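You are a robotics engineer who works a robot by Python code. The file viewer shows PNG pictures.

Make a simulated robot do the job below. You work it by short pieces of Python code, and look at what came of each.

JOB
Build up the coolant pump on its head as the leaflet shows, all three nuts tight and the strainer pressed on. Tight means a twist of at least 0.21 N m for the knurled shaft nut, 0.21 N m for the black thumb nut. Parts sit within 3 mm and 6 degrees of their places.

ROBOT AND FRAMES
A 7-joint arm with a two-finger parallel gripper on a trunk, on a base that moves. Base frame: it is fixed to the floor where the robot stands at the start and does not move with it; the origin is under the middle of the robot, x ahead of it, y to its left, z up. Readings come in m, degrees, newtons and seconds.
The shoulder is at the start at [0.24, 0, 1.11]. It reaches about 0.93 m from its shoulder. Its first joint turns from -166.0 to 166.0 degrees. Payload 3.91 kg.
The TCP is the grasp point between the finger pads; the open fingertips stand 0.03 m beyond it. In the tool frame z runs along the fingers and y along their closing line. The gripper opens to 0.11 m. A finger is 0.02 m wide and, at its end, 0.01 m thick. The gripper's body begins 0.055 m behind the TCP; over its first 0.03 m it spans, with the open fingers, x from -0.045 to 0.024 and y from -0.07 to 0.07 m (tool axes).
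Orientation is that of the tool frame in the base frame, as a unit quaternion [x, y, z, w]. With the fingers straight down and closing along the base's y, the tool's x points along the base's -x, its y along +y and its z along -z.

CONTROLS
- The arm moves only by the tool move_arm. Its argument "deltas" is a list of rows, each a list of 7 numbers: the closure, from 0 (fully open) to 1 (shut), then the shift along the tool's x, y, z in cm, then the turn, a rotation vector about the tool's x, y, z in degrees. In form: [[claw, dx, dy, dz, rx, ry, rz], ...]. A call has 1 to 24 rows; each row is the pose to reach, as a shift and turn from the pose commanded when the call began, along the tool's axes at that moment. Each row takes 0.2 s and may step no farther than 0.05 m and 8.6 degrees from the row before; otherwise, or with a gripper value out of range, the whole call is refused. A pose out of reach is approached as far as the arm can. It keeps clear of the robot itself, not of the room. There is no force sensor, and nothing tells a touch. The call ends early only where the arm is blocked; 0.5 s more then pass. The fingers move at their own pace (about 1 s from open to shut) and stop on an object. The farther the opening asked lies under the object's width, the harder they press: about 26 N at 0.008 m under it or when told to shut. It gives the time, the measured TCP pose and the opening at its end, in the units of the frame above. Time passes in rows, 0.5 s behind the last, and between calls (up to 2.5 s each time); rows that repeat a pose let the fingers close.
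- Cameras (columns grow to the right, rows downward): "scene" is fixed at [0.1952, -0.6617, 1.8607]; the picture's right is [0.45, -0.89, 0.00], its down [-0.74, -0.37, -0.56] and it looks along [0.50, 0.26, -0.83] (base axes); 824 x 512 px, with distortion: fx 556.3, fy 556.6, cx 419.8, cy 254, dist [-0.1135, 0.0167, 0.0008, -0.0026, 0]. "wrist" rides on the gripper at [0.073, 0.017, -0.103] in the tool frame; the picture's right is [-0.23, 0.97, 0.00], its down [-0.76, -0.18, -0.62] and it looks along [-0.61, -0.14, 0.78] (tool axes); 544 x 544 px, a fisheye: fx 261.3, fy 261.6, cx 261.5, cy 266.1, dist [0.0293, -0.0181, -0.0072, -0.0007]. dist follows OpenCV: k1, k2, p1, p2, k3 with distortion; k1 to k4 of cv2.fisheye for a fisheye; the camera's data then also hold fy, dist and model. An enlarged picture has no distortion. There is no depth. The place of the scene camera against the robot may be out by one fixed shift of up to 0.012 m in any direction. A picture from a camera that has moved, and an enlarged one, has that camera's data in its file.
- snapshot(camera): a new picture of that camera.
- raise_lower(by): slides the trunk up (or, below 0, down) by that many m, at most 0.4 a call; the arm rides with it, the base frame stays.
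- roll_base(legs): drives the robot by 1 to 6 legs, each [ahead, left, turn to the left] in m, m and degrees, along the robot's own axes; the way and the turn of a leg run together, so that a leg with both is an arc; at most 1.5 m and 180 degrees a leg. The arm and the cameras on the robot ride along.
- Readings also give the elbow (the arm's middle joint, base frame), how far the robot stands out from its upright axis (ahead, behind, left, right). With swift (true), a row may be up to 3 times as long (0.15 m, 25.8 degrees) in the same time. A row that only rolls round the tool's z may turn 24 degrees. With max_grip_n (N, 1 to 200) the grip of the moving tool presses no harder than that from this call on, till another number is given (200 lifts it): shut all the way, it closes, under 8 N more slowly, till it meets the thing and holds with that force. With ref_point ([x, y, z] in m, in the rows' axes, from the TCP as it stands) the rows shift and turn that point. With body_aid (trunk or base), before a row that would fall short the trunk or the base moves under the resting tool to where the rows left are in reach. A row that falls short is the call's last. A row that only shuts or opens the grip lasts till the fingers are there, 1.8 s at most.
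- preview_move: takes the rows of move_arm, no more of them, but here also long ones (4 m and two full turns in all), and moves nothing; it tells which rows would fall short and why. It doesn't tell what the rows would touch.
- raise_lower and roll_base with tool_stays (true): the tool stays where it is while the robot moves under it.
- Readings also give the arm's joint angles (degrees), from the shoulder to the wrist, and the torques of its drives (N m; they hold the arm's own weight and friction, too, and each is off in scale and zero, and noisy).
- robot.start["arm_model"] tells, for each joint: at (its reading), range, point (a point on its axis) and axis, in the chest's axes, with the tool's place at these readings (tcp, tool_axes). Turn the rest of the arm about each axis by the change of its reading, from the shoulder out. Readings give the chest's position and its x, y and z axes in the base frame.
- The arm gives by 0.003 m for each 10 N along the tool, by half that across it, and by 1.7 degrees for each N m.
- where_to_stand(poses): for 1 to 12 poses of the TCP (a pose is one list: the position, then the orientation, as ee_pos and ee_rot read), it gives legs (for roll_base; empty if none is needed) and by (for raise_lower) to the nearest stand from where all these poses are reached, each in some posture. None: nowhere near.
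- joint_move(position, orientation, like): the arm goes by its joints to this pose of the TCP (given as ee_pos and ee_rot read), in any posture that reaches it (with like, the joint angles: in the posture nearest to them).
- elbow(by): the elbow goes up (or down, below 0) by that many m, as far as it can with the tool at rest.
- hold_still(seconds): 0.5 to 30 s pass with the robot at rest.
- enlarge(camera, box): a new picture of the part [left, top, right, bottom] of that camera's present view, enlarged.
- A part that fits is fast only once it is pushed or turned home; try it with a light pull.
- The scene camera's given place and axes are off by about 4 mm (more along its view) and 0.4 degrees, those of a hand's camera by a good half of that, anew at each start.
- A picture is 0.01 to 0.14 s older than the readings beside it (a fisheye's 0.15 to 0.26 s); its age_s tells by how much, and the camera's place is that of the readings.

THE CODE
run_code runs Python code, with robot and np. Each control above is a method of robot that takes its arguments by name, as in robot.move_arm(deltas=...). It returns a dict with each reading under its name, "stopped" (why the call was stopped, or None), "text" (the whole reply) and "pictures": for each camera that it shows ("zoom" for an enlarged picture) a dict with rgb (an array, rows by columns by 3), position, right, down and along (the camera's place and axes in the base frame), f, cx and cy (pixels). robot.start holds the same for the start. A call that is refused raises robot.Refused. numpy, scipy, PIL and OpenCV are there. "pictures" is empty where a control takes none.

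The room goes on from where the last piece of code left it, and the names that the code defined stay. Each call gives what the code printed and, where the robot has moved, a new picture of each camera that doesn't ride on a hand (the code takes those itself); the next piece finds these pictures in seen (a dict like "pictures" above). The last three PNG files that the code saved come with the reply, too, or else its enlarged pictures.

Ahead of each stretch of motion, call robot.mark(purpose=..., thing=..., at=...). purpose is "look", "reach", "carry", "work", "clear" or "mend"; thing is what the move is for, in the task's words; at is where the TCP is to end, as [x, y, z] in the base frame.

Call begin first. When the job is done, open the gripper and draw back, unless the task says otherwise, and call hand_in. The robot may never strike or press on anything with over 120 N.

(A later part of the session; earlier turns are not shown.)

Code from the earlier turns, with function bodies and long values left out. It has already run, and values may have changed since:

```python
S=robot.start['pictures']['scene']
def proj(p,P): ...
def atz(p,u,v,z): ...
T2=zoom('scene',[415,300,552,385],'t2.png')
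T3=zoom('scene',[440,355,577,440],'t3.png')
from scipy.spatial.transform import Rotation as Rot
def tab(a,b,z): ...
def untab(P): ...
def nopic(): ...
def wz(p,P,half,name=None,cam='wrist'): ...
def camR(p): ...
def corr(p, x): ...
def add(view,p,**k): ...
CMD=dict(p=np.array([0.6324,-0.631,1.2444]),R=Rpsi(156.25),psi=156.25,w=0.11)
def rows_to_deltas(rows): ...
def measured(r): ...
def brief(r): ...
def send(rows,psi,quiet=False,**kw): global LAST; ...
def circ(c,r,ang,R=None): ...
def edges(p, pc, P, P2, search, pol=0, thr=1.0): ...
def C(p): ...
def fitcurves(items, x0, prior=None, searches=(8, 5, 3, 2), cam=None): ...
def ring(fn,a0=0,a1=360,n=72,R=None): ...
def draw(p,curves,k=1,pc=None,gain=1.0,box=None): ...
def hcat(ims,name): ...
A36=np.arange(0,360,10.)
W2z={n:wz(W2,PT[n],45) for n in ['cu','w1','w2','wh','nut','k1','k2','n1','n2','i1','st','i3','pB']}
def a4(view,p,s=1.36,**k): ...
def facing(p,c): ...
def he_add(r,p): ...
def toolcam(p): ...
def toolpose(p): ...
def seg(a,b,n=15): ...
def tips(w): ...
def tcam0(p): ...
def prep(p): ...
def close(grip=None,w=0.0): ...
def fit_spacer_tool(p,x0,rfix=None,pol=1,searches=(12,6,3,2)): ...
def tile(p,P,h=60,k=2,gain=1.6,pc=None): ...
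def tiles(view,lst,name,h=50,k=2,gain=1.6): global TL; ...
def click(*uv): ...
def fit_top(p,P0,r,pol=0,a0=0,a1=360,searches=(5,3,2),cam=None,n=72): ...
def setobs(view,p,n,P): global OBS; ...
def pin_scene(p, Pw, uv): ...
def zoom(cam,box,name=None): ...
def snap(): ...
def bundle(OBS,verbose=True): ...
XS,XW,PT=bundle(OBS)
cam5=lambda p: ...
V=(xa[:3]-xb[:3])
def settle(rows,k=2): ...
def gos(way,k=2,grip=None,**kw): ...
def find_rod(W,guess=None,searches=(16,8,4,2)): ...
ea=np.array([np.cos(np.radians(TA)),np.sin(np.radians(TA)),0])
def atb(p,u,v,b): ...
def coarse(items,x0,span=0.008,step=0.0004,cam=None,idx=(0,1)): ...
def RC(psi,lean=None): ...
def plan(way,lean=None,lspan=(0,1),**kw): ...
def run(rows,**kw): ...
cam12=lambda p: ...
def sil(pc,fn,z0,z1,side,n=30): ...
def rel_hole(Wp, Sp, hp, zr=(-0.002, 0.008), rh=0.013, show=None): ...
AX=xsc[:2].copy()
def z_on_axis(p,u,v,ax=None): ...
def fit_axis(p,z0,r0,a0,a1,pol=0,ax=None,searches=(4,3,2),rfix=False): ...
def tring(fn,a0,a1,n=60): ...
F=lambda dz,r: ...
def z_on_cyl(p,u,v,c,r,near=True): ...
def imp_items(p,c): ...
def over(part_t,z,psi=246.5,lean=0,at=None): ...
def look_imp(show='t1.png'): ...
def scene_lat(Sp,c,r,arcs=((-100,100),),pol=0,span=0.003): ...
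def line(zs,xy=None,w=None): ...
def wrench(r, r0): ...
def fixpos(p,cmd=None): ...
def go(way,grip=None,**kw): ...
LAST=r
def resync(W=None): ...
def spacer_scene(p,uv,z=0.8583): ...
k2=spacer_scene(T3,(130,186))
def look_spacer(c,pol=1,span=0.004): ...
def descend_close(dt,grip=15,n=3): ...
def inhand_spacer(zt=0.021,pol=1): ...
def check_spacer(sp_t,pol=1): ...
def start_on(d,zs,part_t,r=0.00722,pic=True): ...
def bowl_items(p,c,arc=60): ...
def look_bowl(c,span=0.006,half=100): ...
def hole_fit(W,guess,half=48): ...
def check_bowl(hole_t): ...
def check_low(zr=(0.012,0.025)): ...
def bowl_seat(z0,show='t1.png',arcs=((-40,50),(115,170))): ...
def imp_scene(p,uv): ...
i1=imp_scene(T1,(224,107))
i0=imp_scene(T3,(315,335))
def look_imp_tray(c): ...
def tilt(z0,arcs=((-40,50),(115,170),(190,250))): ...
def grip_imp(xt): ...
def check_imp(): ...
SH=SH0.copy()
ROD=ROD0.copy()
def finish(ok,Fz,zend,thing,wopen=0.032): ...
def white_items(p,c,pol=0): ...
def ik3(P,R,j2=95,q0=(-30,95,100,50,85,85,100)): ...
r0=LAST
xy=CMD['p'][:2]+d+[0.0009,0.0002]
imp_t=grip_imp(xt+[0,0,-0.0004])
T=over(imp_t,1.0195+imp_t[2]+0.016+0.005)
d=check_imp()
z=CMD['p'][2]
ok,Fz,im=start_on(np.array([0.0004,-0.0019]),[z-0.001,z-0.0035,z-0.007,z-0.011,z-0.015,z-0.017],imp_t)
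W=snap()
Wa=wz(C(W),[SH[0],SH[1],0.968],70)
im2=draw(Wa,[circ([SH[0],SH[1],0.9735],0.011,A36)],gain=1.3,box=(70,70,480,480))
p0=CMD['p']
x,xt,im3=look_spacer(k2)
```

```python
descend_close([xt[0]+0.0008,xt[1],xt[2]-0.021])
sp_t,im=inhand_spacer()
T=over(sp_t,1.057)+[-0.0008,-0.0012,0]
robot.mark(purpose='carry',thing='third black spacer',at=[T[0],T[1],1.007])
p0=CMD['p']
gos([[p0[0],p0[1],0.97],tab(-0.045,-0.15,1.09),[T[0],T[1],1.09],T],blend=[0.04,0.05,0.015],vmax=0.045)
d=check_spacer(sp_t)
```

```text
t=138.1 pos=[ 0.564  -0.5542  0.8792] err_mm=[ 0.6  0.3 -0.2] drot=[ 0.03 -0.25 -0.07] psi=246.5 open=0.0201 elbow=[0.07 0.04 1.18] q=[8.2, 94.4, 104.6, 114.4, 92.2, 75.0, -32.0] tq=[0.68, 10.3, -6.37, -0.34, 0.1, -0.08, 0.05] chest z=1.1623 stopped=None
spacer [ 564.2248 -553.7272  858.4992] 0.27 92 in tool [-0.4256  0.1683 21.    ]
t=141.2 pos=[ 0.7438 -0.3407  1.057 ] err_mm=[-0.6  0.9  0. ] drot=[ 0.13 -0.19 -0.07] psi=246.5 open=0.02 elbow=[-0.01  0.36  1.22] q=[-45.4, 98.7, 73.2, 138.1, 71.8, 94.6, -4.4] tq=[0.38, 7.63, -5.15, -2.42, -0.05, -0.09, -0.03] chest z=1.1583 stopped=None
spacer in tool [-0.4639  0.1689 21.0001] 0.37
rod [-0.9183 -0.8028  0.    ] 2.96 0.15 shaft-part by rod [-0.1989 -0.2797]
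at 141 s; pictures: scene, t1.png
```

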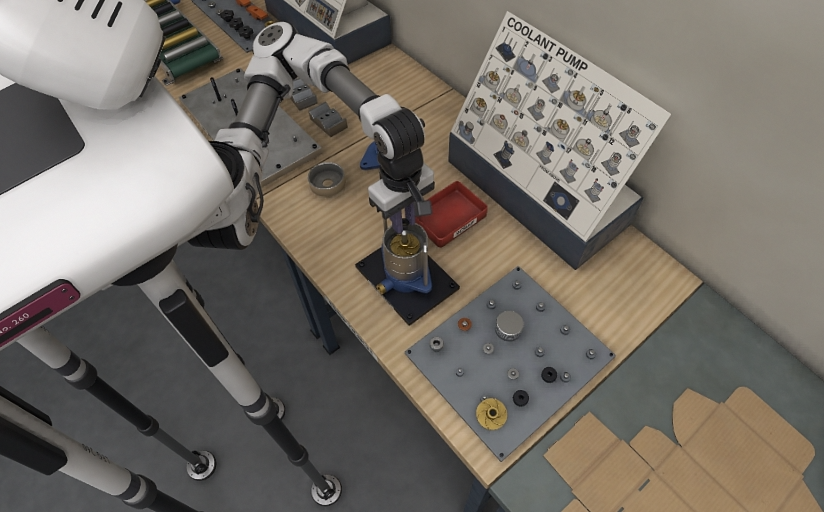

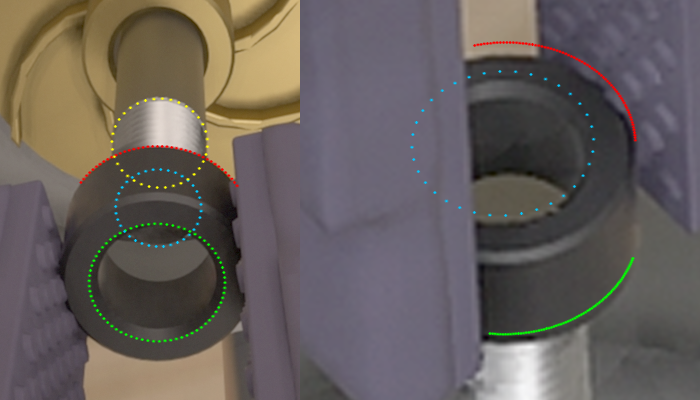

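```python
W=snap();t,R=toolpose(W);c=t+R@sp_t;Wa=wz(C(W),c-[0,0,0.006],45);Sp=wz(S,c-[0,0,0.02],69,cam='scene')
xr,e,k,pr=find_rod(W);xsr,e,k=fit_top(Sp,PT['rR'],0.0029,0,searches=(3,2));print(xsr,e);Sc_=pin_scene(Sp,xr[:3],proj(C(Sp),xsr[:3]))
cm=lambda p:Sc_ if p is Sp else C(p)
fa=facing(Wa,c);fs=facing(Sp,c)
G_=lambda dz,r:(lambda x:(x[:3],-x[5] if dz is None else dz,r,x[3:5]))
it=[(Wa,tring(G_(0,0.00722),fa-170,fa+170),1),(Wa,tring(G_(None,0.0105),fa-55,fa+55),1),(Wa,tring(G_(-0.0005,0.0105),fa+130,fa+230),1),(Sp,tring(G_(None,0.0105),fs-10,fs+70),1),(Sp,tring(G_(-0.0005,0.0105),fs+100,fs+200),1)]
x,e,k=fitcurves(it,[*c,0,0,0.0112],cam=cm,searches=(5,3,2),prior=[1,1,1,0.1,0.1,1]);print(x[:3]*1000,np.degrees(x[3:5]),x[5],e,k,'in tool',R.T@(x[:3]-t)*1000,'shaft-part',(xr[:3]+V-x[:3])*1000)
u,v=proj(Sc_,c)
hcat([draw(Wa,[i[1](x)[0] for i in it[:3]],2,gain=1.8,box=(150,150,400,420)),draw(Sp,[i[1](x)[0] for i in it[3:]],5,gain=1.8,pc=Sc_,box=[int(q) for q in (u-50,v-35,u+50,v+70)])],'t1.png')
```

```text
[ 0.7193 -0.3984  1.0353  0.0029] 0.09932453733851145
[ 745.3918 -339.257  1033.3546] [ 0.2363 -0.4802] 0.011762289094934323 0.3539375353766684 289 in tool [-1.8796 -0.1737 23.7093] shaft-part [ -1.0904  -1.4409 -13.5237]
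at 141 s; pictures: t1.png
```

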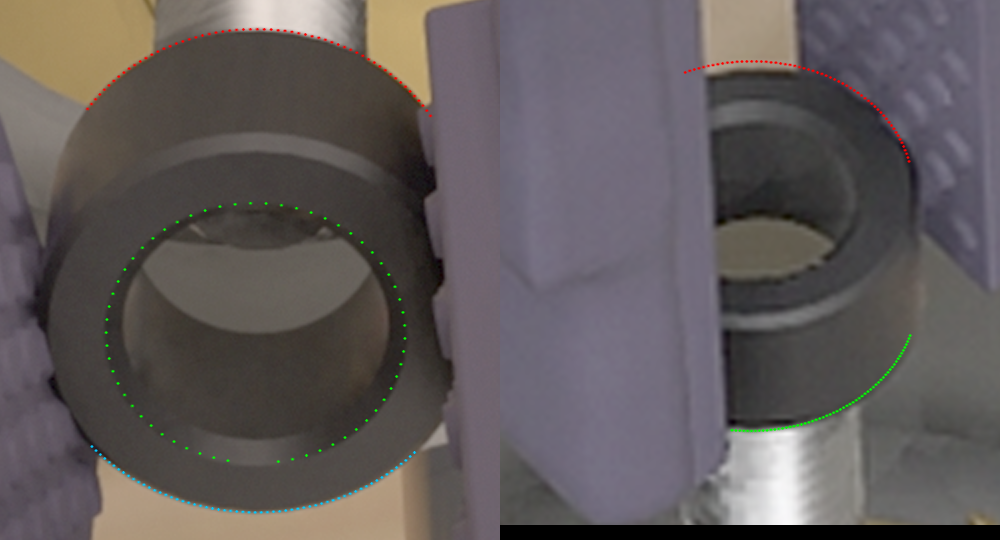

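```python
sp_t=np.array([-0.0015,0.0,0.023]);z=CMD['p'][2]
ok,Fz,im=start_on(np.array([-0.0007,-0.0010]),[z,z-0.002,z-0.005,z-0.009,z-0.0125,z-0.0145],sp_t);hcat([im],'t1.png')
finish(ok,Fz,1.009,'third black spacer',0.031)
W=snap();Wa=wz(C(W),[SH[0],SH[1],0.98],60);im2=draw(Wa,[circ([SH[0],SH[1],0.985],0.0105,A36)],gain=1.3,box=(70,70,480,480))
Sp=wz(S,[0.9,-0.038,0.86],69,cam='scene');P0=np.array([*PT['bB'][:2],0.870]);it=bowl_items(Sp,P0);bB=coarse(it,P0,0.008);bB,e,k=fitcurves(it,bB,searches=(3,2),prior=[1,1,1e-6]);print(bB,untab(bB),e)
robot.mark(purpose='reach',thing='fourth stage bowl',at=[bB[0],bB[1],0.886])
p0=CMD['p']
gos([[p0[0],p0[1],1.10],tab(0.015,0.25,1.075),[bB[0],bB[1],0.98],[bB[0],bB[1],0.917]],w=0.11,wat=0.2,blend=[0.03,0.07,0.04],vmax=0.047)
x,xt,im3=look_bowl(bB);hcat([im,im2,im3.resize((400,400))],'t1.png')
```

```text
t=142.9 pos=[ 0.7444 -0.3419  1.0423] err_mm=[ 0.7  0.7 -0.2] drot=[ 0.16 -0.03 -0.17] psi=246.5 open=0.02 elbow=[-0.01  0.36  1.22] q=[-45.2, 98.0, 75.5, 138.6, 73.8, 93.6, -4.6] tq=[0.32, 7.7, -4.75, -2.41, 0.75, -0.85, 0.02] chest z=1.1583 stopped=None
force on tool [-1.505   4.6136  4.1274]
t=143.7 pos=[ 0.7453 -0.3406  1.0098] err_mm=[1.8 1.3 0.8] drot=[-0.13 -0.22 -0.01] psi=246.5 open=0.0193 elbow=[-0.    0.36  1.2 ] q=[-45.6, 96.0, 81.0, 140.4, 79.5, 91.1, -5.0] tq=[0.19, 7.32, -4.52, -1.21, -0.13, 0.07, 0.02] chest z=1.1583 stopped=None
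force [ 1.8405 -5.6615 -2.1041]
[ 0.8963 -0.0397  0.87  ] [0.0183 0.3356 0.87  ] 0.21026922728224226
t=147.9 pos=[ 0.8961 -0.0387  0.9167] err_mm=[-0.2  1.  -0.3] drot=[ 0.22 -0.13 -0.07] psi=246.5 open=0.1101 elbow=[-0.31  0.49  1.14] q=[-100.3, 86.4, 95.1, 130.8, 96.2, 88.5, 59.6] tq=[0.27, 9.02, -5.99, 0.69, -0.11, 0.05, -0.02] chest z=1.159 stopped=None
bowl [898.363  -40.1423 870.    ] 0.22 free [898.7333 -39.6721 868.4164] 0.31 in tool [ 0.0451 -1.685  46.6357]
at 148 s; pictures: scene, t1.png
```

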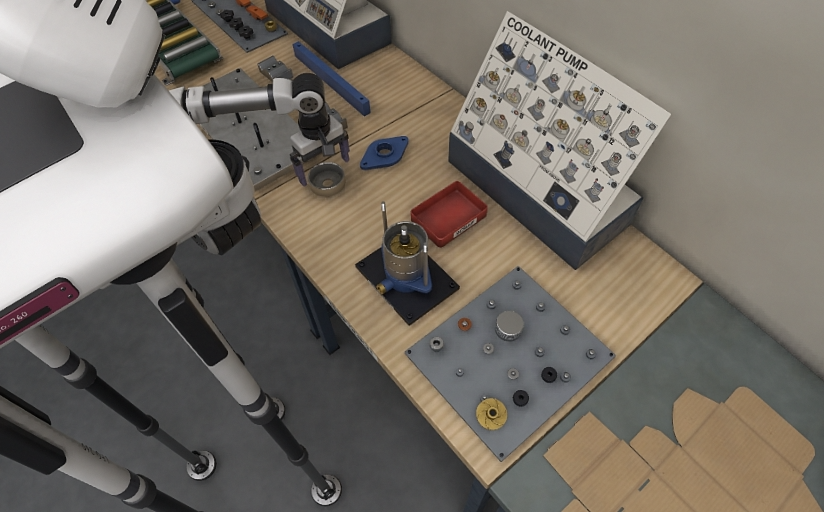

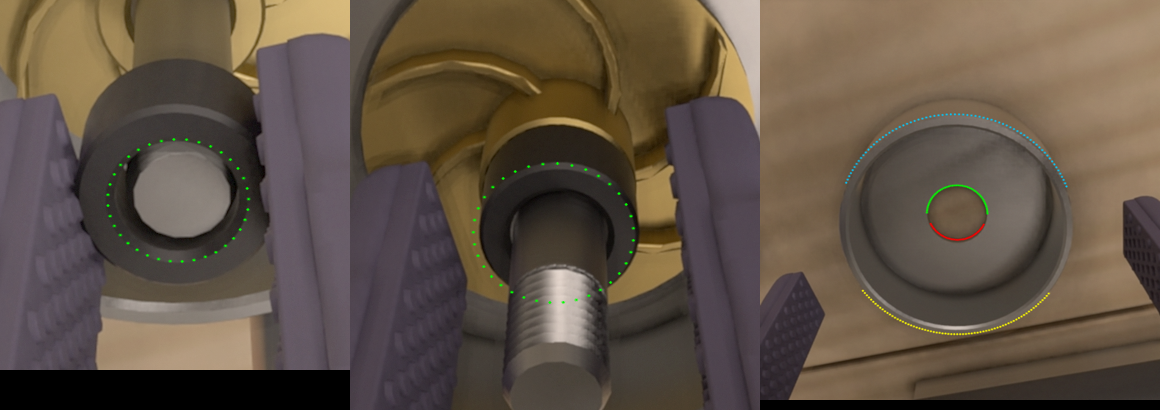

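```python
Sp=wz(S,[*AX,0.985],69,cam='scene');xh,e,ch=fit_axis(Sp,0.984,0.0105,-60,60,rfix=True,searches=(3,2));xh2,e2,ch2=fit_axis(Sp,0.973,0.0105,-60,60,rfix=True,searches=(3,2));print(xh,xh2)
imS=draw(Sp,[ch,ch2],3,gain=1.5,box=(370,160,510,330))
descend_close([xt[0]-0.0004,xt[1],xt[2]+0.001-0.016],grip=26)
hole_t=np.array([0,0,0.042])
T=over(hole_t,1.075)+[0.0007,0,0]
robot.mark(purpose='carry',thing='fourth stage bowl',at=[T[0],T[1],1.024])
p0=CMD['p']
gos([[p0[0],p0[1],0.99],tab(0.01,0.2,1.10),[T[0],T[1],1.10],T],blend=[0.04,0.06,0.02],vmax=0.046)
hole_t,d=check_bowl(hole_t);hcat([imS],'t2.png')
```

```text
[0.9861 0.0105] [0.9736 0.0105]
t=150.2 pos=[ 0.899  -0.0398  0.8857] err_mm=[1.  0.2 0.3] drot=[ 0.13 -0.19  0.09] psi=246.5 open=0.0877 elbow=[-0.31  0.49  1.12] q=[-99.9, 84.6, 99.5, 129.6, 100.4, 86.2, 59.8] tq=[0.55, 8.95, -5.78, 0.96, -0.14, 0.13, -0.06] chest z=1.159 stopped=None
t=153.7 pos=[ 0.7451 -0.3398  1.0757] err_mm=[-0.8  0.1  0.7] drot=[ 0.13 -0.19 -0.07] psi=246.5 open=0.0877 elbow=[-0.03  0.36  1.28] q=[-48.6, 108.5, 73.3, 137.0, 65.5, 87.5, -0.3] tq=[0.47, 7.89, -5.2, -3.83, 0.05, -0.02, -0.02] chest z=1.1579 stopped=None
hole [ 746.2611 -338.8596 1032.5307] 0.08 in tool [-0.9042  0.0653 42.2214]
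rod [-1.0218 -0.9669  0.    ] 2.95 0.1 shaft-part by rod [-2.0636 -2.0019]
at 154 s; pictures: scene, t1.png, t2.png
```

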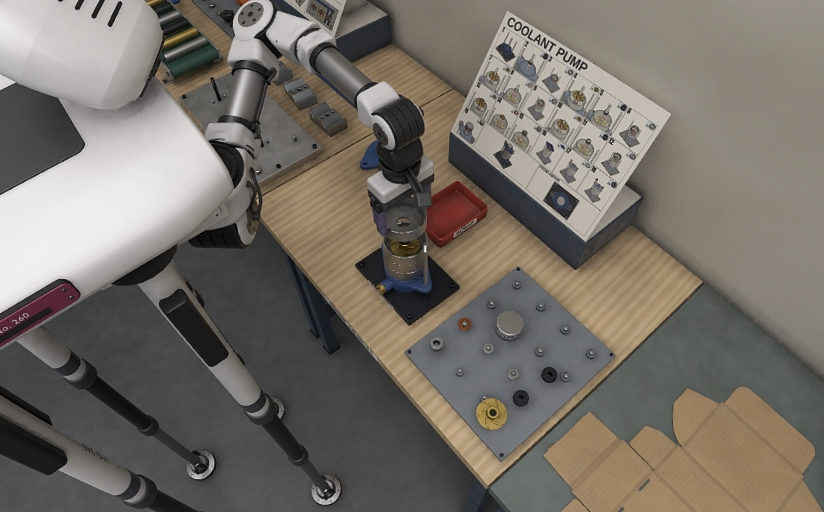

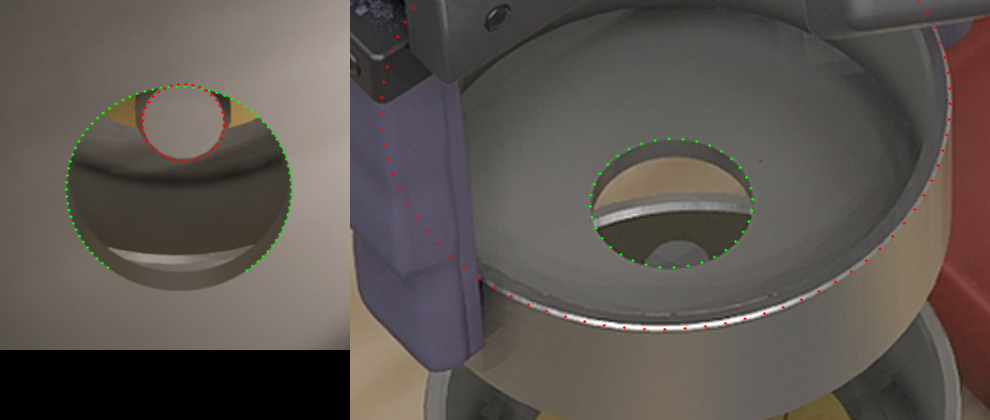

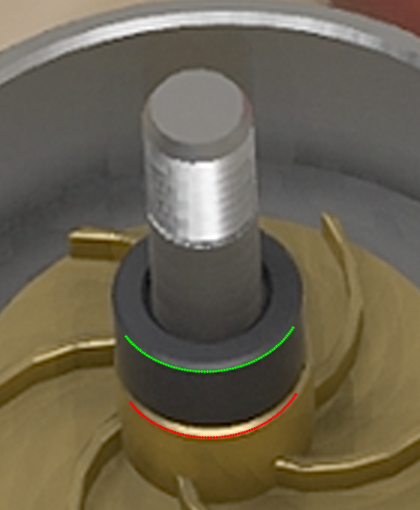

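```python
xy=CMD['p'][:2]+d+[0.0012,0.0002]
gos([[xy[0],xy[1],1.035]],vmax=0.02,k=1)
d=check_low((-0.002,0.008))
```

```text
t=154.7 pos=[ 0.7456 -0.3414  1.0337] err_mm=[ 0.5  0.3 -1.3] drot=[ 0.13 -0.19 -0.07] psi=246.5 open=0.0877 elbow=[-0.02  0.36  1.27] q=[-47.4, 106.7, 79.8, 139.1, 71.6, 84.0, -1.9] tq=[-0.41, 7.54, -5.86, -2.46, -0.11, 0.07, 0.01] chest z=1.1579 stopped=None
hole [ 745.8993 -340.7233  992.0611   12.9006] 0.09 shaft lateral [-0.5356  6.0334] 0.18 60 [ 0.7894 -0.6138]
hole [ 746.1223 -339.7015  992.0611   12.9302] 0.07 shaft lateral [-0.6613  6.0212] 0.07 60 [ 0.5083 -0.8612]
shaft - hole [-0.1504  0.6791]
at 155 s; pictures: scene, t1.png
```

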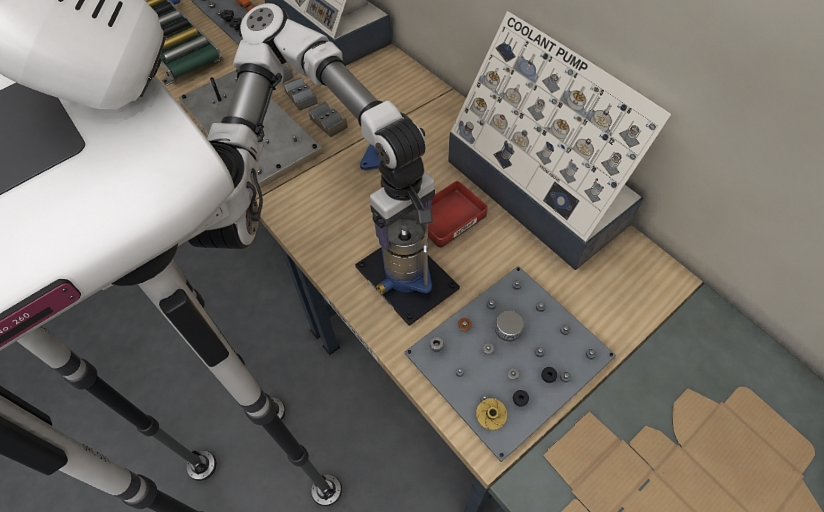

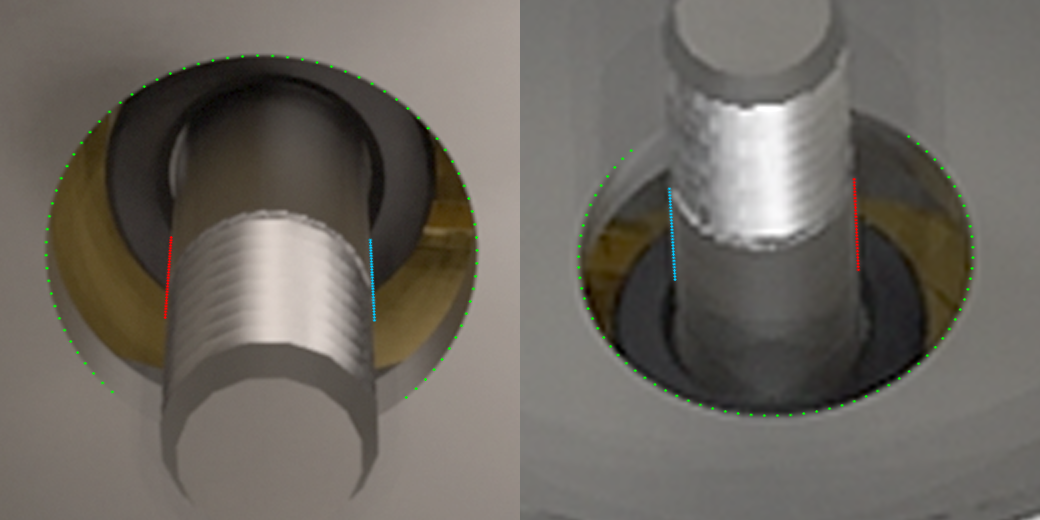

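```python
r0=LAST;xy=CMD['p'][:2]+[0.0005,0.0004];z=CMD['p'][2]
run(line([z-0.002,z-0.006,z-0.009,z-0.011],xy));print(wrench(LAST,r0))
robot.mark(purpose='clear',thing='fourth stage bowl',at=[xy[0],xy[1],1.09])
send([(CMD['p'],CMD['R'],0.1)],CMD['psi'])
bowl_seat(0.982,'t2.png')
robot.mark(purpose='reach',thing='fourth impeller',at=[i0[0],i0[1],0.894])
p0=CMD['p']
gos([[p0[0],p0[1],1.10],tab(-0.05,-0.22,1.07),[i0[0],i0[1],0.98],[i0[0],i0[1],0.915]],w=0.036,wat=0.25,blend=[0.03,0.07,0.04],vmax=0.047)
x,xt,im=look_imp_tray(i0)
hcat([im,tilt(0.982)],'t1.png')
```

```text
t=155.8 pos=[ 0.7457 -0.3412  1.0249] err_mm=[0.1 0.1 0.9] drot=[ 0.13 -0.19  0.09] psi=246.5 open=0.0877 elbow=[-0.02  0.36  1.26] q=[-47.3, 106.2, 81.7, 139.5, 73.3, 83.1, -2.0] tq=[0.39, 7.95, -5.26, -2.33, 0.18, 0.04, -0.04] chest z=1.1579 stopped=None
[-0.8535  0.8193  2.5095]
t=156.5 pos=[ 0.7457 -0.3412  1.0248] err_mm=[0.1 0.1 0.8] drot=[ 0.13 -0.19 -0.07] psi=246.5 open=0.0999 elbow=[-0.02  0.36  1.26] q=[-47.3, 106.2, 81.7, 139.4, 73.3, 83.1, -2.0] tq=[0.1, 7.41, -4.67, -2.16, 0.0, -0.05, -0.03] chest z=1.1579 stopped=None
hole [ 746.6016 -340.0384  982.       12.9462] 0.07 shaft lateral [-1.5307  6.093 ] 0.41 60 [ 0.7908 -0.6121]
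hole [ 746.9402 -339.429   982.       12.9043] 0.06 shaft lateral [-0.917   5.9594] 0.38 60 [ 0.508  -0.8613]
offset [2.0455 0.1418] hole top z 0.9823039226912897 0.28
t=160.0 pos=[ 0.5441 -0.6263  0.9158] err_mm=[0.8 0.2 0.8] drot=[-0.03 -0.16 -0.01] psi=246.5 open=0.0359 elbow=[ 0.05 -0.01  1.2 ] q=[17.7, 98.1, 102.5, 100.3, 84.2, 76.4, -26.2] tq=[0.61, 11.25, -6.36, -0.85, 0.06, -0.12, -0.02] chest z=1.1597 stopped=None
impeller [ 541.5771 -628.2574  870.4731] 0.7 in tool [ 2.8295  1.7441 45.0249]
bowl [2.1943 0.4078] tilt [ 0.0609 -0.1782] 0.12 238
at 160 s; pictures: scene, t2.png, t1.png
```

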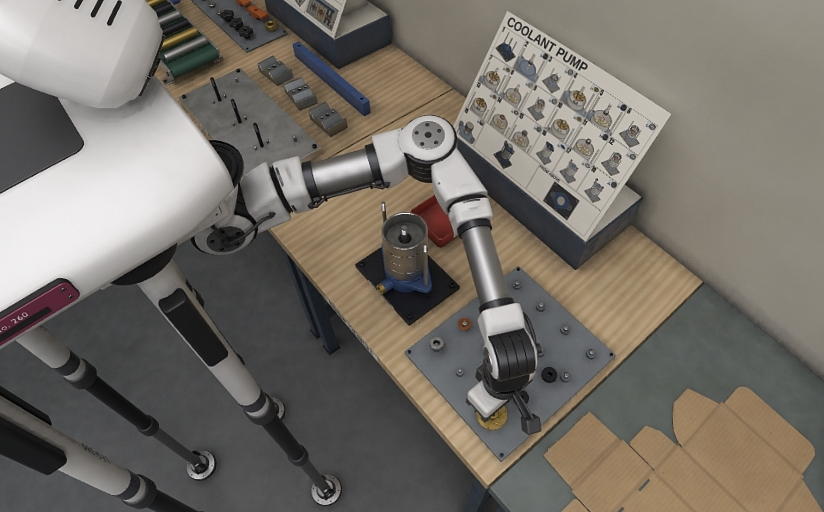

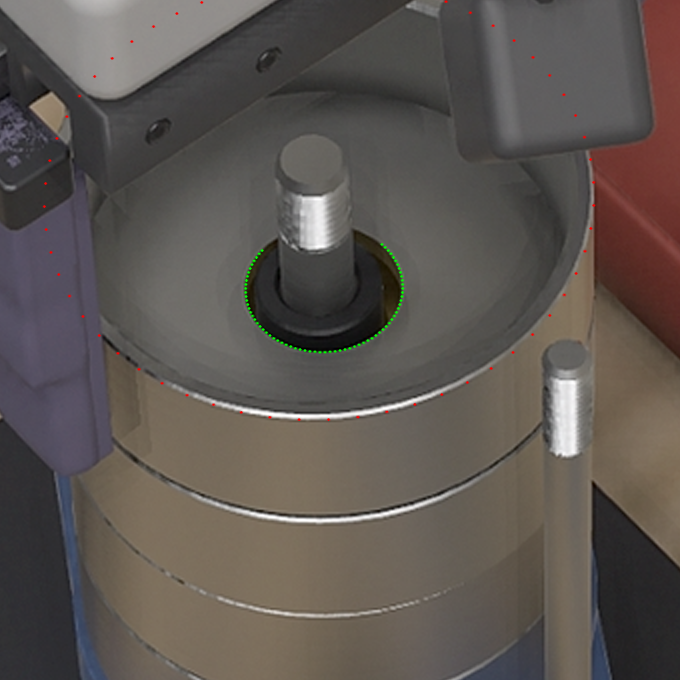

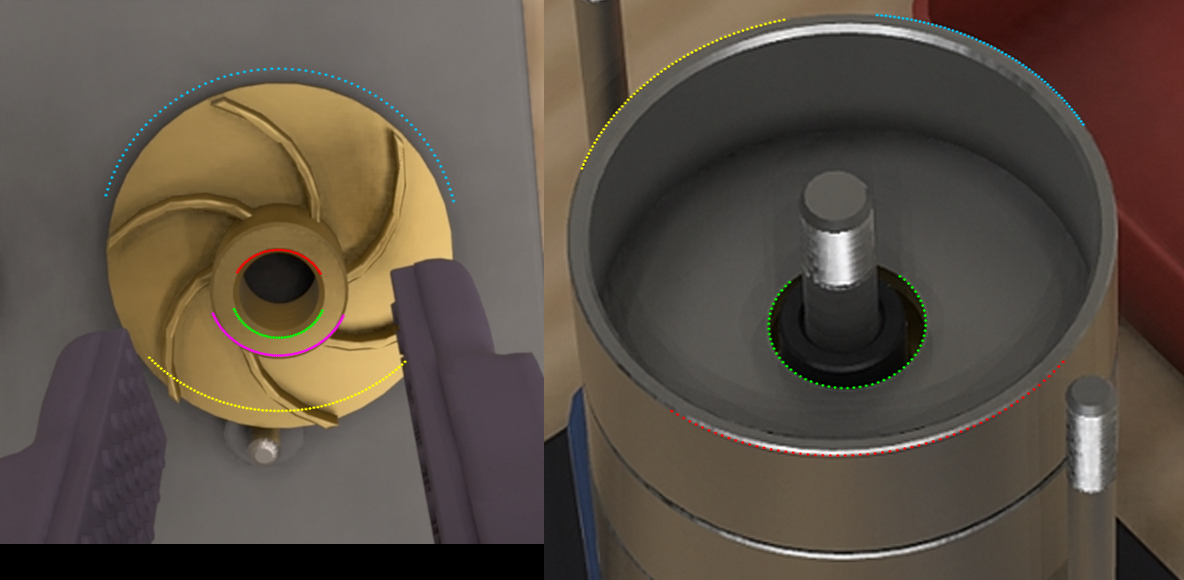

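```python
W=snap();Wa=wz(C(W),i0-[0,0,0.005],62);c=atz(C(Wa),279,293,0.867);fa=facing(Wa,c);fs=facing(T3,c)
G_=lambda dz,r:(lambda x:(x[:3],dz,r,x[3:5]))
def timp(p,f):
    return [(p,tring(G_(-0.0008,0.0108),f+110,f+250),0),(p,tring(G_(0,0.00722),f-60,f+60),0),(p,tring(G_(-0.0136,0.029),f+110,f+250),0),(p,tring(G_(-0.0145,0.029),f-80,f+80),0)]
itw=timp(Wa,fa)
best=None
for tl in (8,11,14):
    tv=ea*np.radians(tl);x,e,k=fitcurves(itw,[*c,tv[0],tv[1]],searches=(8,5,3,2));print(x[:3]*1000,np.degrees(x[3:]),e,k)
    if best is None or e<best[0]: best=(e,x)
xw=best[1];its=timp(T3,fs);xs_=coarse(its,xw,0.004,0.0002);xs_,e,k=fitcurves(its,xs_,searches=(4,3,2),prior=[1,1,1e-6,1,1]);print('scene',xs_[:3]*1000,np.degrees(xs_[3:]),e,k)
print('pD',untab(atz(C(T3),268,244,0.8603))-untab(xw[:3]))
hcat([draw(Wa,[i[1](xw)[0] for i in itw],gain=1.2),draw(T3,[i[1](xs_)[0] for i in its],2,box=(200,215,430,460))],'t1.png')
```

```text
[ 543.2867 -626.6209  866.5078] [ 6.5984 -2.8814] 0.5595720010245592 231
[ 543.2913 -626.638   866.4891] [ 6.6737 -2.8891] 0.5655153908543059 231
[ 542.9916 -626.5179  866.0739] [ 6.6479 -4.1491] 0.3292366765443582 227
scene [ 544.8905 -626.3421  866.0739] [ 7.0018 -4.6781] 0.243053449713729 240
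pD [ 0.0124  0.034  -0.0058]
at 160 s; pictures: t1.png
```

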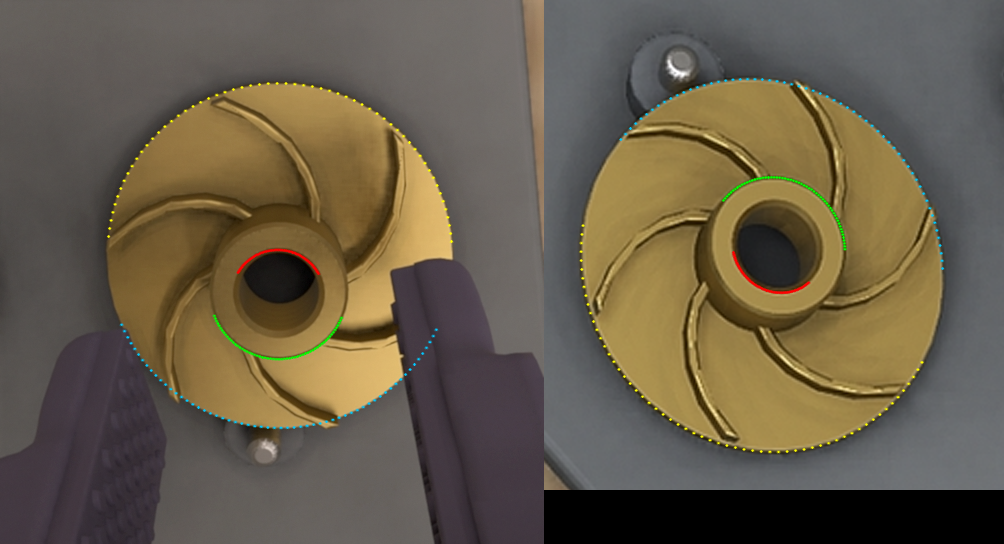

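```python
tv=np.radians([6.8,-4.5,0]);Rt=Rot.from_rotvec(tv).as_matrix();Rg=Rt@RC(246.5)
t,R=toolpose(W);c=xw[:3]+(CMD['p']-t)
T=c-Rg@[0,0,0.0235];Tpre=T-Rg[:,2]*0.011
def tilt_rows(rows,f0,f1,span=(0,1)):
    N=len(rows);out=[]
    for i,r_ in enumerate(rows):
        s=np.clip(((i+1)/N-span[0])/(span[1]-span[0]),0,1);s=s*s*(3-2*s)
        out.append((r_[0],Rot.from_rotvec(tv*(f0+(f1-f0)*s)).as_matrix()@r_[1],*r_[2:]))
    return out
rows=tilt_rows(plan([Tpre,T],n=6,blend=0.004),0,1,(0,0.6));rows.append((T,Rg,0.0,246.5,0))
run(rows,max_grip_n=26)
def imp_inhand():
    W=snap();t,R=toolpose(W);Wa=wz(toolcam(W),[0,0,0.028],65)
    q=dict(Wa);Fl=np.diag([1.,-1,-1]);tc=toolcam(Wa)   # tool frame flipped so that z is up
    q.update(position=Fl@tc['position'],right=Fl@tc['right'],down=Fl@tc['down'],along=Fl@tc['along'])
    f=np.degrees(np.arctan2(q['position'][1],q['position'][0]))
    it=[(q,tring(G_(-0.0008,0.0108),f+125,f+235),0),(q,tring(G_(0,0.00722),f-60,f+60),0),(q,tring(G_(0,0.00722),f+110,f+250),0),(q,tring(G_(-0.0136,0.029),f+155,f+205),0),(q,tring(G_(-0.0138,0.029),f-75,f+75),0)]
    idn=lambda p:p;x0=coarse(it[:3],[0,0,-0.0235,0,0],0.003,0.0002,cam=idn);x,e,k=fitcurves(it,x0,searches=(5,3,2),cam=idn)
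    print('in tool',Fl@x[:3]*1000,'tilt',np.degrees(x[3:]),round(e,2));return Fl@x[:3],draw(q,[i[1](x)[0] for i in it],pc=q,gain=1.2)
imp_t,im=imp_inhand();hcat([im],'t2.png')
T=over(imp_t,1.0195+imp_t[2]+0.016+0.006)+[-0.0004,-0.0008,0]
robot.mark(purpose='carry',thing='fourth impeller',at=[T[0],T[1],1.026])
p0=CMD['p']
run(tilt_rows(settle(plan([[p0[0],p0[1],0.97],tab(-0.04,-0.17,1.095),[T[0],T[1],1.10],T],blend=[0.04,0.06,0.02],vmax=0.045)),1,0,(0.2,0.55)))
imp_t,im=imp_inhand();hcat([im],'t2.png')
d=check_imp()
```

```text
t=162.2 pos=[ 0.5418 -0.6281  0.8885] err_mm=[ 1.5  1.4 -0.3] drot=[ 0.04 -0.07  0.02] psi=246.5 open=0.0205 elbow=[ 0.04 -0.05  1.19] q=[23.8, 96.4, 106.1, 93.1, 82.1, 81.6, -24.4] tq=[0.37, 11.98, -5.87, -0.49, -0.09, 0.1, -0.02] chest z=1.1597 stopped=None
in tool [-0.4642 -0.1108 23.1784] tilt [-0.0421  0.4512] 0.22
t=165.7 pos=[ 0.7447 -0.3405  1.0644] err_mm=[ 0.2  0.6 -0.3] drot=[-0.03 -0.16 -0.17] psi=246.5 open=0.0205 elbow=[-0.01  0.36  1.23] q=[-46.0, 100.6, 72.4, 137.6, 70.1, 93.7, -3.4] tq=[0.52, 8.13, -5.35, -2.85, -0.02, 0.0, 0.0] chest z=1.1573 stopped=None
in tool [-0.5508 -0.0345 23.2876] tilt [0.1371 0.2218] 0.31
impeller [ 745.6136 -340.0512 1041.23  ] 0.38 in tool [-0.5819 -0.0264 23.2875]
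rod [-0.703 -0.539  0.   ] 2.97 0.12 shaft-part by rod [-1.0973 -0.3824]
at 166 s; pictures: scene, t2.png, t1.png
```

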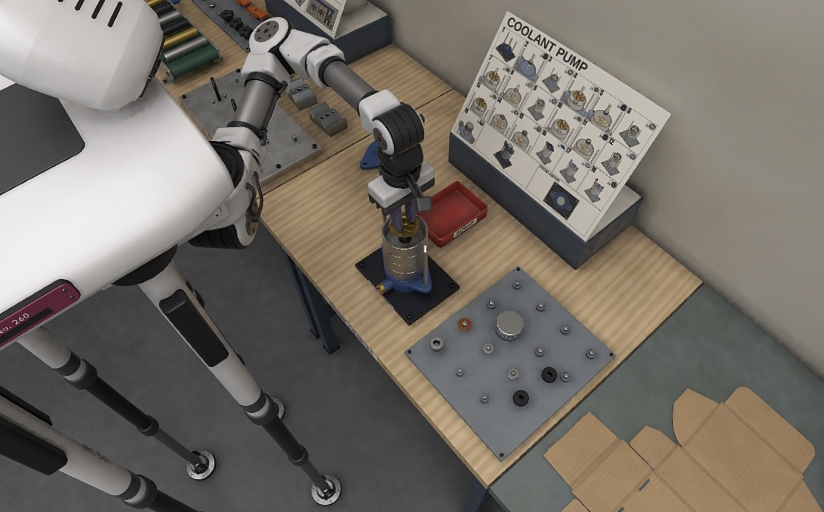

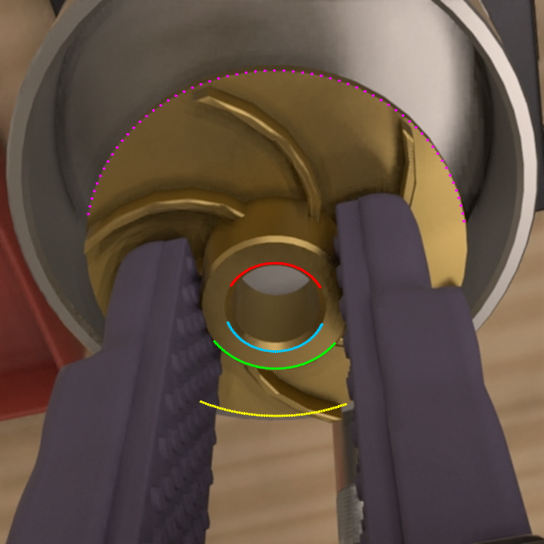

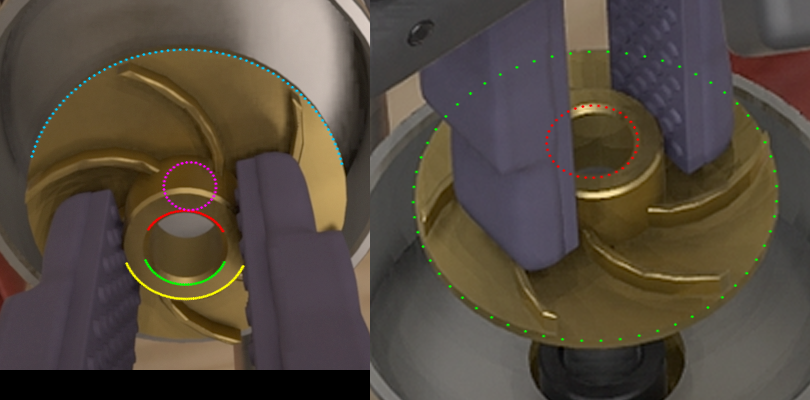

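```python
z=CMD['p'][2]
ok,Fz,im=start_on(np.array([-0.0008,-0.0002]),[z-0.001,z-0.004,z-0.0075,z-0.0115,z-0.0155,z-0.018],imp_t);hcat([im],'t1.png')
finish(ok,Fz,1.0265,'fourth impeller')
W=snap();Wa=wz(C(W),[SH[0],SH[1],0.997],70);im2=draw(Wa,[circ([SH[0],SH[1],1.0026],0.011,A36)],gain=1.3,box=(70,70,480,480))
xc,e,k=fit_top(T2,atz(C(T2),297,142,0.8565),0.013,0,searches=(4,3,2));print(xc,e);cu=xc[:3].copy()
robot.mark(purpose='reach',thing='copper washer',at=[cu[0],cu[1],0.881])
p0=CMD['p']
gos([[p0[0],p0[1],1.10],tab(0.015,-0.165,1.085),[cu[0],cu[1],0.905]],w=0.038,wat=0.3,blend=[0.03,0.05],vmax=0.047)
W=snap();Wa=wz(C(W),cu,48);WC1=Wa
hcat([im,im2,draw(Wa,[circ(cu,xc[3],A36)],gain=1.2,box=(90,90,460,460))],'t1.png')
```

```text
t=167.3 pos=[ 0.7437 -0.3389  1.0478] err_mm=[-0.   2.4  1.1] drot=[-0.03 -0.16 -0.17] psi=246.5 open=0.0205 elbow=[-0.01  0.36  1.23] q=[-46.1, 99.6, 75.1, 138.8, 72.7, 92.4, -3.9] tq=[-0.23, 7.83, -4.88, -2.13, 0.07, -0.11, 0.06] chest z=1.1573 stopped=None
force on tool [-0.0881  0.3093  2.5217]
t=168.1 pos=[ 0.7435 -0.3412  1.0258] err_mm=[-0.2  0.  -0.7] drot=[-0.03 -0.16 -0.17] psi=246.5 open=0.0205 elbow=[-0.01  0.36  1.22] q=[-46.0, 98.4, 78.6, 139.7, 76.0, 90.9, -4.3] tq=[0.28, 7.74, -5.44, -1.67, -0.13, -0.18, 0.02] chest z=1.1573 stopped=None
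force [ 1.2646 -0.1226 -1.7705]
[ 0.6917 -0.5018  0.8565  0.014 ] 0.13773382020899477
t=171.8 pos=[ 0.6929 -0.5016  0.9043] err_mm=[ 1.2  0.2 -0.7] drot=[-0.03 -0.16 -0.17] psi=246.5 open=0.0375 elbow=[0.08 0.18 1.19] q=[-13.4, 95.4, 101.3, 120.1, 91.2, 77.6, -16.0] tq=[0.03, 9.66, -6.1, 0.15, 0.07, -0.07, -0.07] chest z=1.16 stopped=None
at 172 s; pictures: scene, t1.png
```

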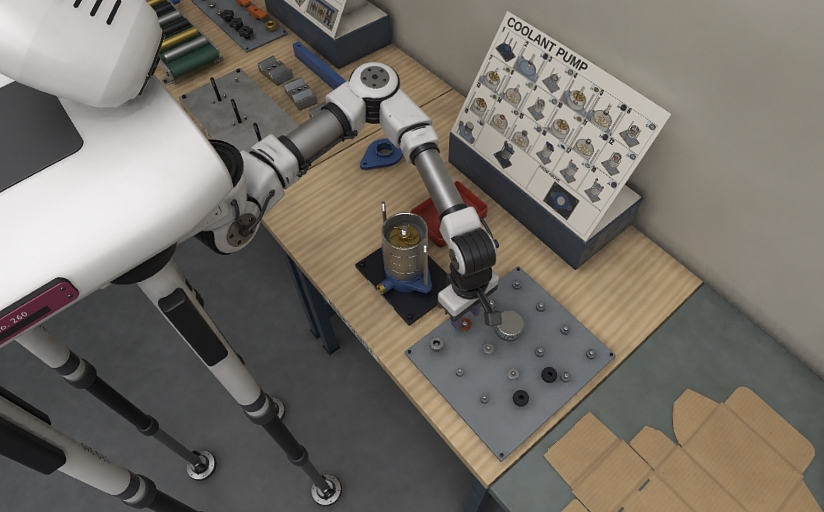

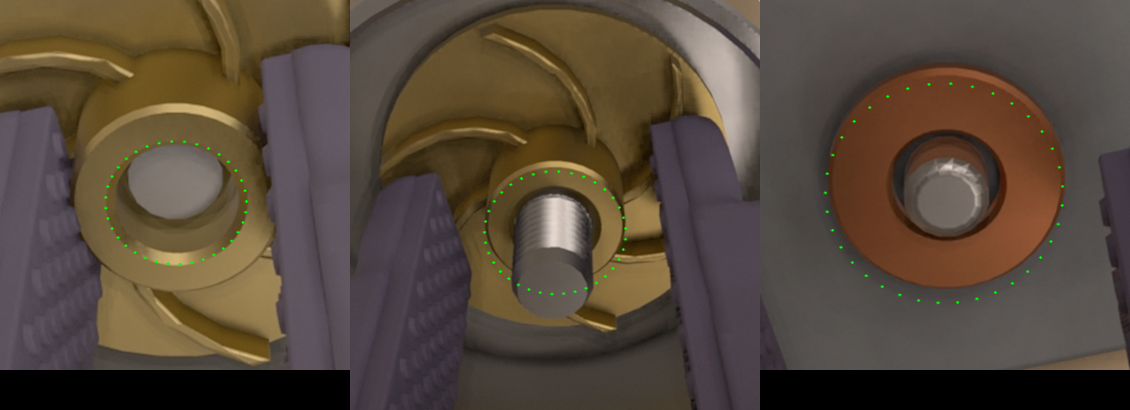

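```python
Sp=wz(S,[*AX,1.0],69,cam='scene');xh,e,ch=fit_axis(Sp,1.0026,0.0106,-60,60,rfix=True,searches=(3,2),pol=-1);print('hub',xh)
c=atz(C(WC1),279,275,0.8565);fa=facing(WC1,c)
def wash_items(p,c,ro=None,ri=None):
    fa=facing(p,c)
    return [(p,ring(lambda x:(x[:3]-[0,0,0.0004],x[3]),fa+80,fa+280),0),(p,ring(lambda x:(x[:3],x[4])),0),(p,ring(lambda x:(x[:3]-[0,0,x[5]],x[3]),fa-60,fa+60),0)]
for p in (WC1,T2,W2z['cu']):
    it=wash_items(p,c);x0=coarse(it[:2],[*c,0.0135,0.0068,0.002],0.004,0.0002);x,e,k=fitcurves(it,x0,searches=(3,2),prior=[1,1,1e-6,1,1,1]);print(x*1000,round(e,2))
    if p is WC1: xcu=x;itc=it
hcat([draw(WC1,[i[1](xcu)[0] for i in itc],2,gain=1.2,box=(140,130,420,400)),draw(Sp,[ch],3,gain=1.3,box=(360,170,520,350))],'t1.png')
```

```text
hub [1.0011 0.0106]
[ 690.4582 -502.93    856.5      13.5572    7.0475    1.94  ] 0.31
[ 691.8624 -501.7591  856.5      14.0546    7.1128    0.3363] 0.09
[ 691.6963 -502.1197  856.5      13.4472    7.0352   -0.2335] 0.09
at 172 s; pictures: t1.png
```

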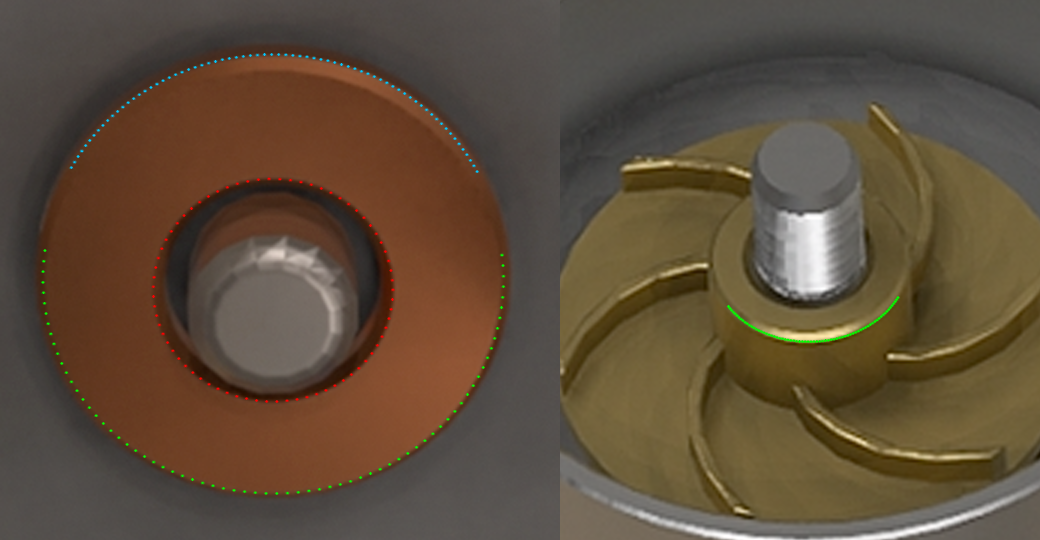

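```python
t,R=toolpose(WC1);x=atz(C(WC1),*proj(C(WC1),xcu[:3]),0.856);xt=R.T@(x-t);print(xt)
descend_close([xt[0],xt[1],xt[2]-0.0245],grip=15)
def flipcam(Wa):
    q=dict(Wa);Fl=np.diag([1.,-1,-1]);tc=toolcam(Wa);q.update(position=Fl@tc['position'],right=Fl@tc['right'],down=Fl@tc['down'],along=Fl@tc['along'])
    return q,np.degrees(np.arctan2(q['position'][1],q['position'][0]))
FL=np.array([1,-1,-1.]);idn=lambda p:p
def wash_inhand(ro,ri,zt=0.0245,th=0.002):
    W=snap();q,f=flipcam(wz(toolcam(W),[0,0,zt],45))
    it=[(q,tring(G_(0,ri),f-178,f+178,80),0),(q,tring(G_(-0.0004,ro),f+130,f+230),0),(q,tring(G_(-th,ro),f-55,f+55),0)]
    x0=coarse(it,[0,0,-zt,0,0],0.003,0.0002,cam=idn);x,e,k=fitcurves(it,x0,searches=(3,2),cam=idn,prior=[1,1,0.0003,0.05,0.05])
    print('in tool',FL*x[:3]*1000,'tilt',np.degrees(x[3:]),round(e,2));return FL*x[:3],draw(q,[i[1](x)[0] for i in it],pc=q,gain=1.3,box=(90,90,460,460))
cu_t,im=wash_inhand(0.0139,0.0071)
T=over(cu_t,1.0198+cu_t[2]+0.0025+0.006)+[-0.0006,-0.0008,0]
robot.mark(purpose='carry',thing='copper washer',at=[T[0],T[1],1.031])
p0=CMD['p']
gos([[p0[0],p0[1],1.09],[T[0],T[1],1.09],T],blend=[0.05,0.02],vmax=0.045)
def check_wash(ro,ri,zt,target='shaft',th=0.002):
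    pt,im=wash_inhand(ro,ri,zt,th);W=snap();t,R=toolpose(W);x=t+R@pt
    xr,e,k,pr=find_rod(W);sx=xr[:3]+V;d=(sx-x)[:2];print('rod',(xr[:3]-ROD)*1000,round(xr[3]*1000,2),round(e,2),'shaft-part by rod',d*1000)
    Wa=wz(C(W),x,45);Sp=wz(S,x,69,cam='scene');cs=np.r_[AX-d,x[2]];u,v=proj(C(Sp),cs)
    hcat([im,draw(Wa,[circ(sx,0.00495,A36)],gain=1.3,box=(90,90,460,460)),draw(Sp,[circ(cs,ri,A36),circ(cs-[0,0,0.0005],ro,A36)],3,gain=1.3,box=[int(q) for q in (u-60,v-50,u+60,v+73)])],'t1.png')
    return pt,d
cu_t,d=check_wash(0.0139,0.0071,cu_t[2])
```

```text
[0.0016 0.0017 0.0483]
t=173.7 pos=[ 0.6901 -0.502   0.8805] err_mm=[ 0.7  0.6 -0.7] drot=[-0.03 -0.16 -0.17] psi=246.5 open=0.0263 elbow=[0.08 0.17 1.17] q=[-12.4, 93.7, 104.0, 119.4, 93.9, 76.1, -16.7] tq=[0.18, 9.8, -5.9, 0.33, 0.0, -0.04, -0.02] chest z=1.16 stopped=None
in tool [-1.2988 -0.194  25.1539] tilt [-0.6286 -1.4766] 0.36
t=176.6 pos=[ 0.7445 -0.3405  1.0528] err_mm=[ 0.6  1.3 -0.7] drot=[-0.03 -0.16 -0.17] psi=246.5 open=0.0262 elbow=[-0.01  0.36  1.23] q=[-46.1, 100.1, 74.3, 138.5, 71.8, 92.7, -3.8] tq=[0.08, 7.74, -5.43, -2.38, -0.03, -0.02, 0.01] chest z=1.159 stopped=None
in tool [-1.2911 -0.2298 25.1421] tilt [-0.5075 -1.2227] 0.44
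rod [-0.4234 -0.1986  0.    ] 2.94 0.15 shaft-part by rod [-0.388  -0.7494]
at 177 s; pictures: scene, t1.png
```

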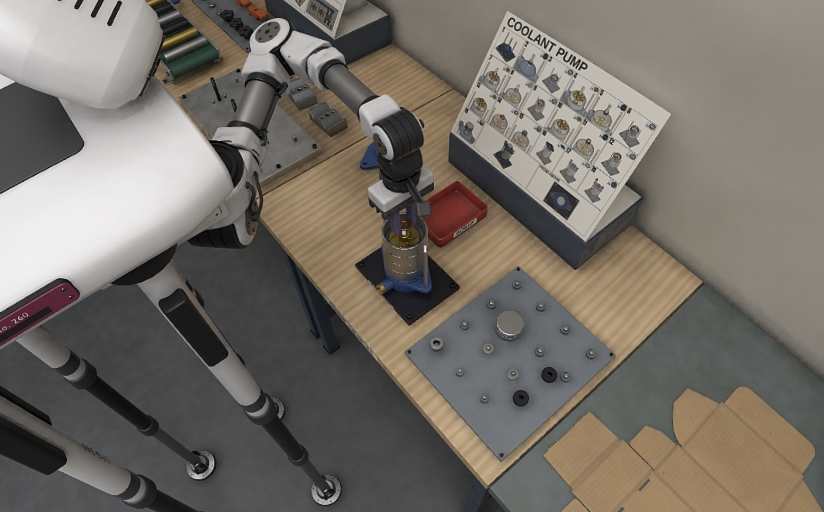

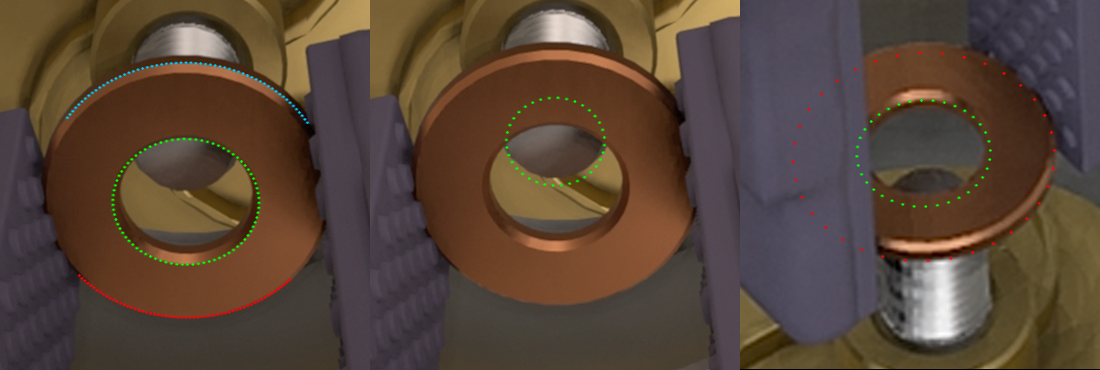

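```python
z=CMD['p'][2]
ok,Fz,im=start_on(np.array([-0.0003,-0.0005]),[z-0.002,z-0.005,z-0.008,z-0.0115,z-0.014],cu_t,r=0.0071);hcat([im],'t1.png')
W=snap();t,R=toolpose(W);pt,im=wash_inhand(0.0139,0.0071,cu_t[2]);assert abs(pt[2]-cu_t[2])<0.0012
finish(ok,Fz,1.030,'copper washer',0.038)
W=snap();Wa=wz(C(W),[SH[0],SH[1],1.003],55);im2=draw(Wa,[circ([SH[0],SH[1],1.005],0.0139,A36)],gain=1.3,box=(70,70,480,480))
xn,e,k=fit_top(T2,atz(C(T2),130,251,0.869),0.007,0,searches=(4,3,2));print(xn,e);nut=xn[:3].copy()
robot.mark(purpose='reach',thing='knurled shaft nut',at=[nut[0],nut[1],0.889])
p0=CMD['p']
gos([[p0[0],p0[1],1.10],tab(-0.058,-0.165,1.085),[nut[0],nut[1],0.915]],blend=[0.03,0.05],vmax=0.047)
W=snap();WN=wz(C(W),nut-[0,0,0.005],48)
hcat([im,im2,draw(WN,[circ(nut,xn[3],A36)],gain=1.2,box=(70,70,480,480))],'t1.png')
```

```text
t=177.9 pos=[ 0.745  -0.3413  1.04  ] err_mm=[1.4 1.  0.5] drot=[ 0.03 -0.25 -0.17] psi=246.5 open=0.0262 elbow=[-0.01  0.36  1.22] q=[-45.9, 99.4, 76.5, 139.1, 73.9, 91.7, -4.1] tq=[0.27, 7.64, -4.93, -1.83, 0.07, -0.3, 0.03] chest z=1.1589 stopped=None
force on tool [0.3523 1.2477 2.6269]
in tool [-1.0589 -0.198  24.7575] tilt [-0.2362 -1.7096] 0.31
t=178.6 pos=[ 0.7441 -0.3395  1.0286] err_mm=[ 0.4  2.6 -1.4] drot=[-0.03 -0.16 -0.17] psi=246.5 open=0.0262 elbow=[-0.01  0.36  1.22] q=[-46.0, 98.7, 78.2, 139.6, 75.5, 90.9, -4.3] tq=[0.47, 7.78, -5.13, -1.61, 0.06, -0.1, -0.04] chest z=1.159 stopped=None
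force [-0.1477 -0.8204 -0.8911]
[ 0.6226 -0.4721  0.869   0.0066] 0.1363448012285931
t=182.1 pos=[ 0.6231 -0.4715  0.9145] err_mm=[ 0.5  0.6 -0.5] drot=[ 0.03 -0.25 -0.17] psi=246.5 open=0.0383 elbow=[0.08 0.15 1.22] q=[-8.9, 99.9, 101.9, 129.6, 89.9, 74.7, -29.3] tq=[-0.29, 9.19, -5.61, 0.03, 0.06, -0.01, -0.02] chest z=1.1612 stopped=None
at 182 s; pictures: scene, t1.png
```

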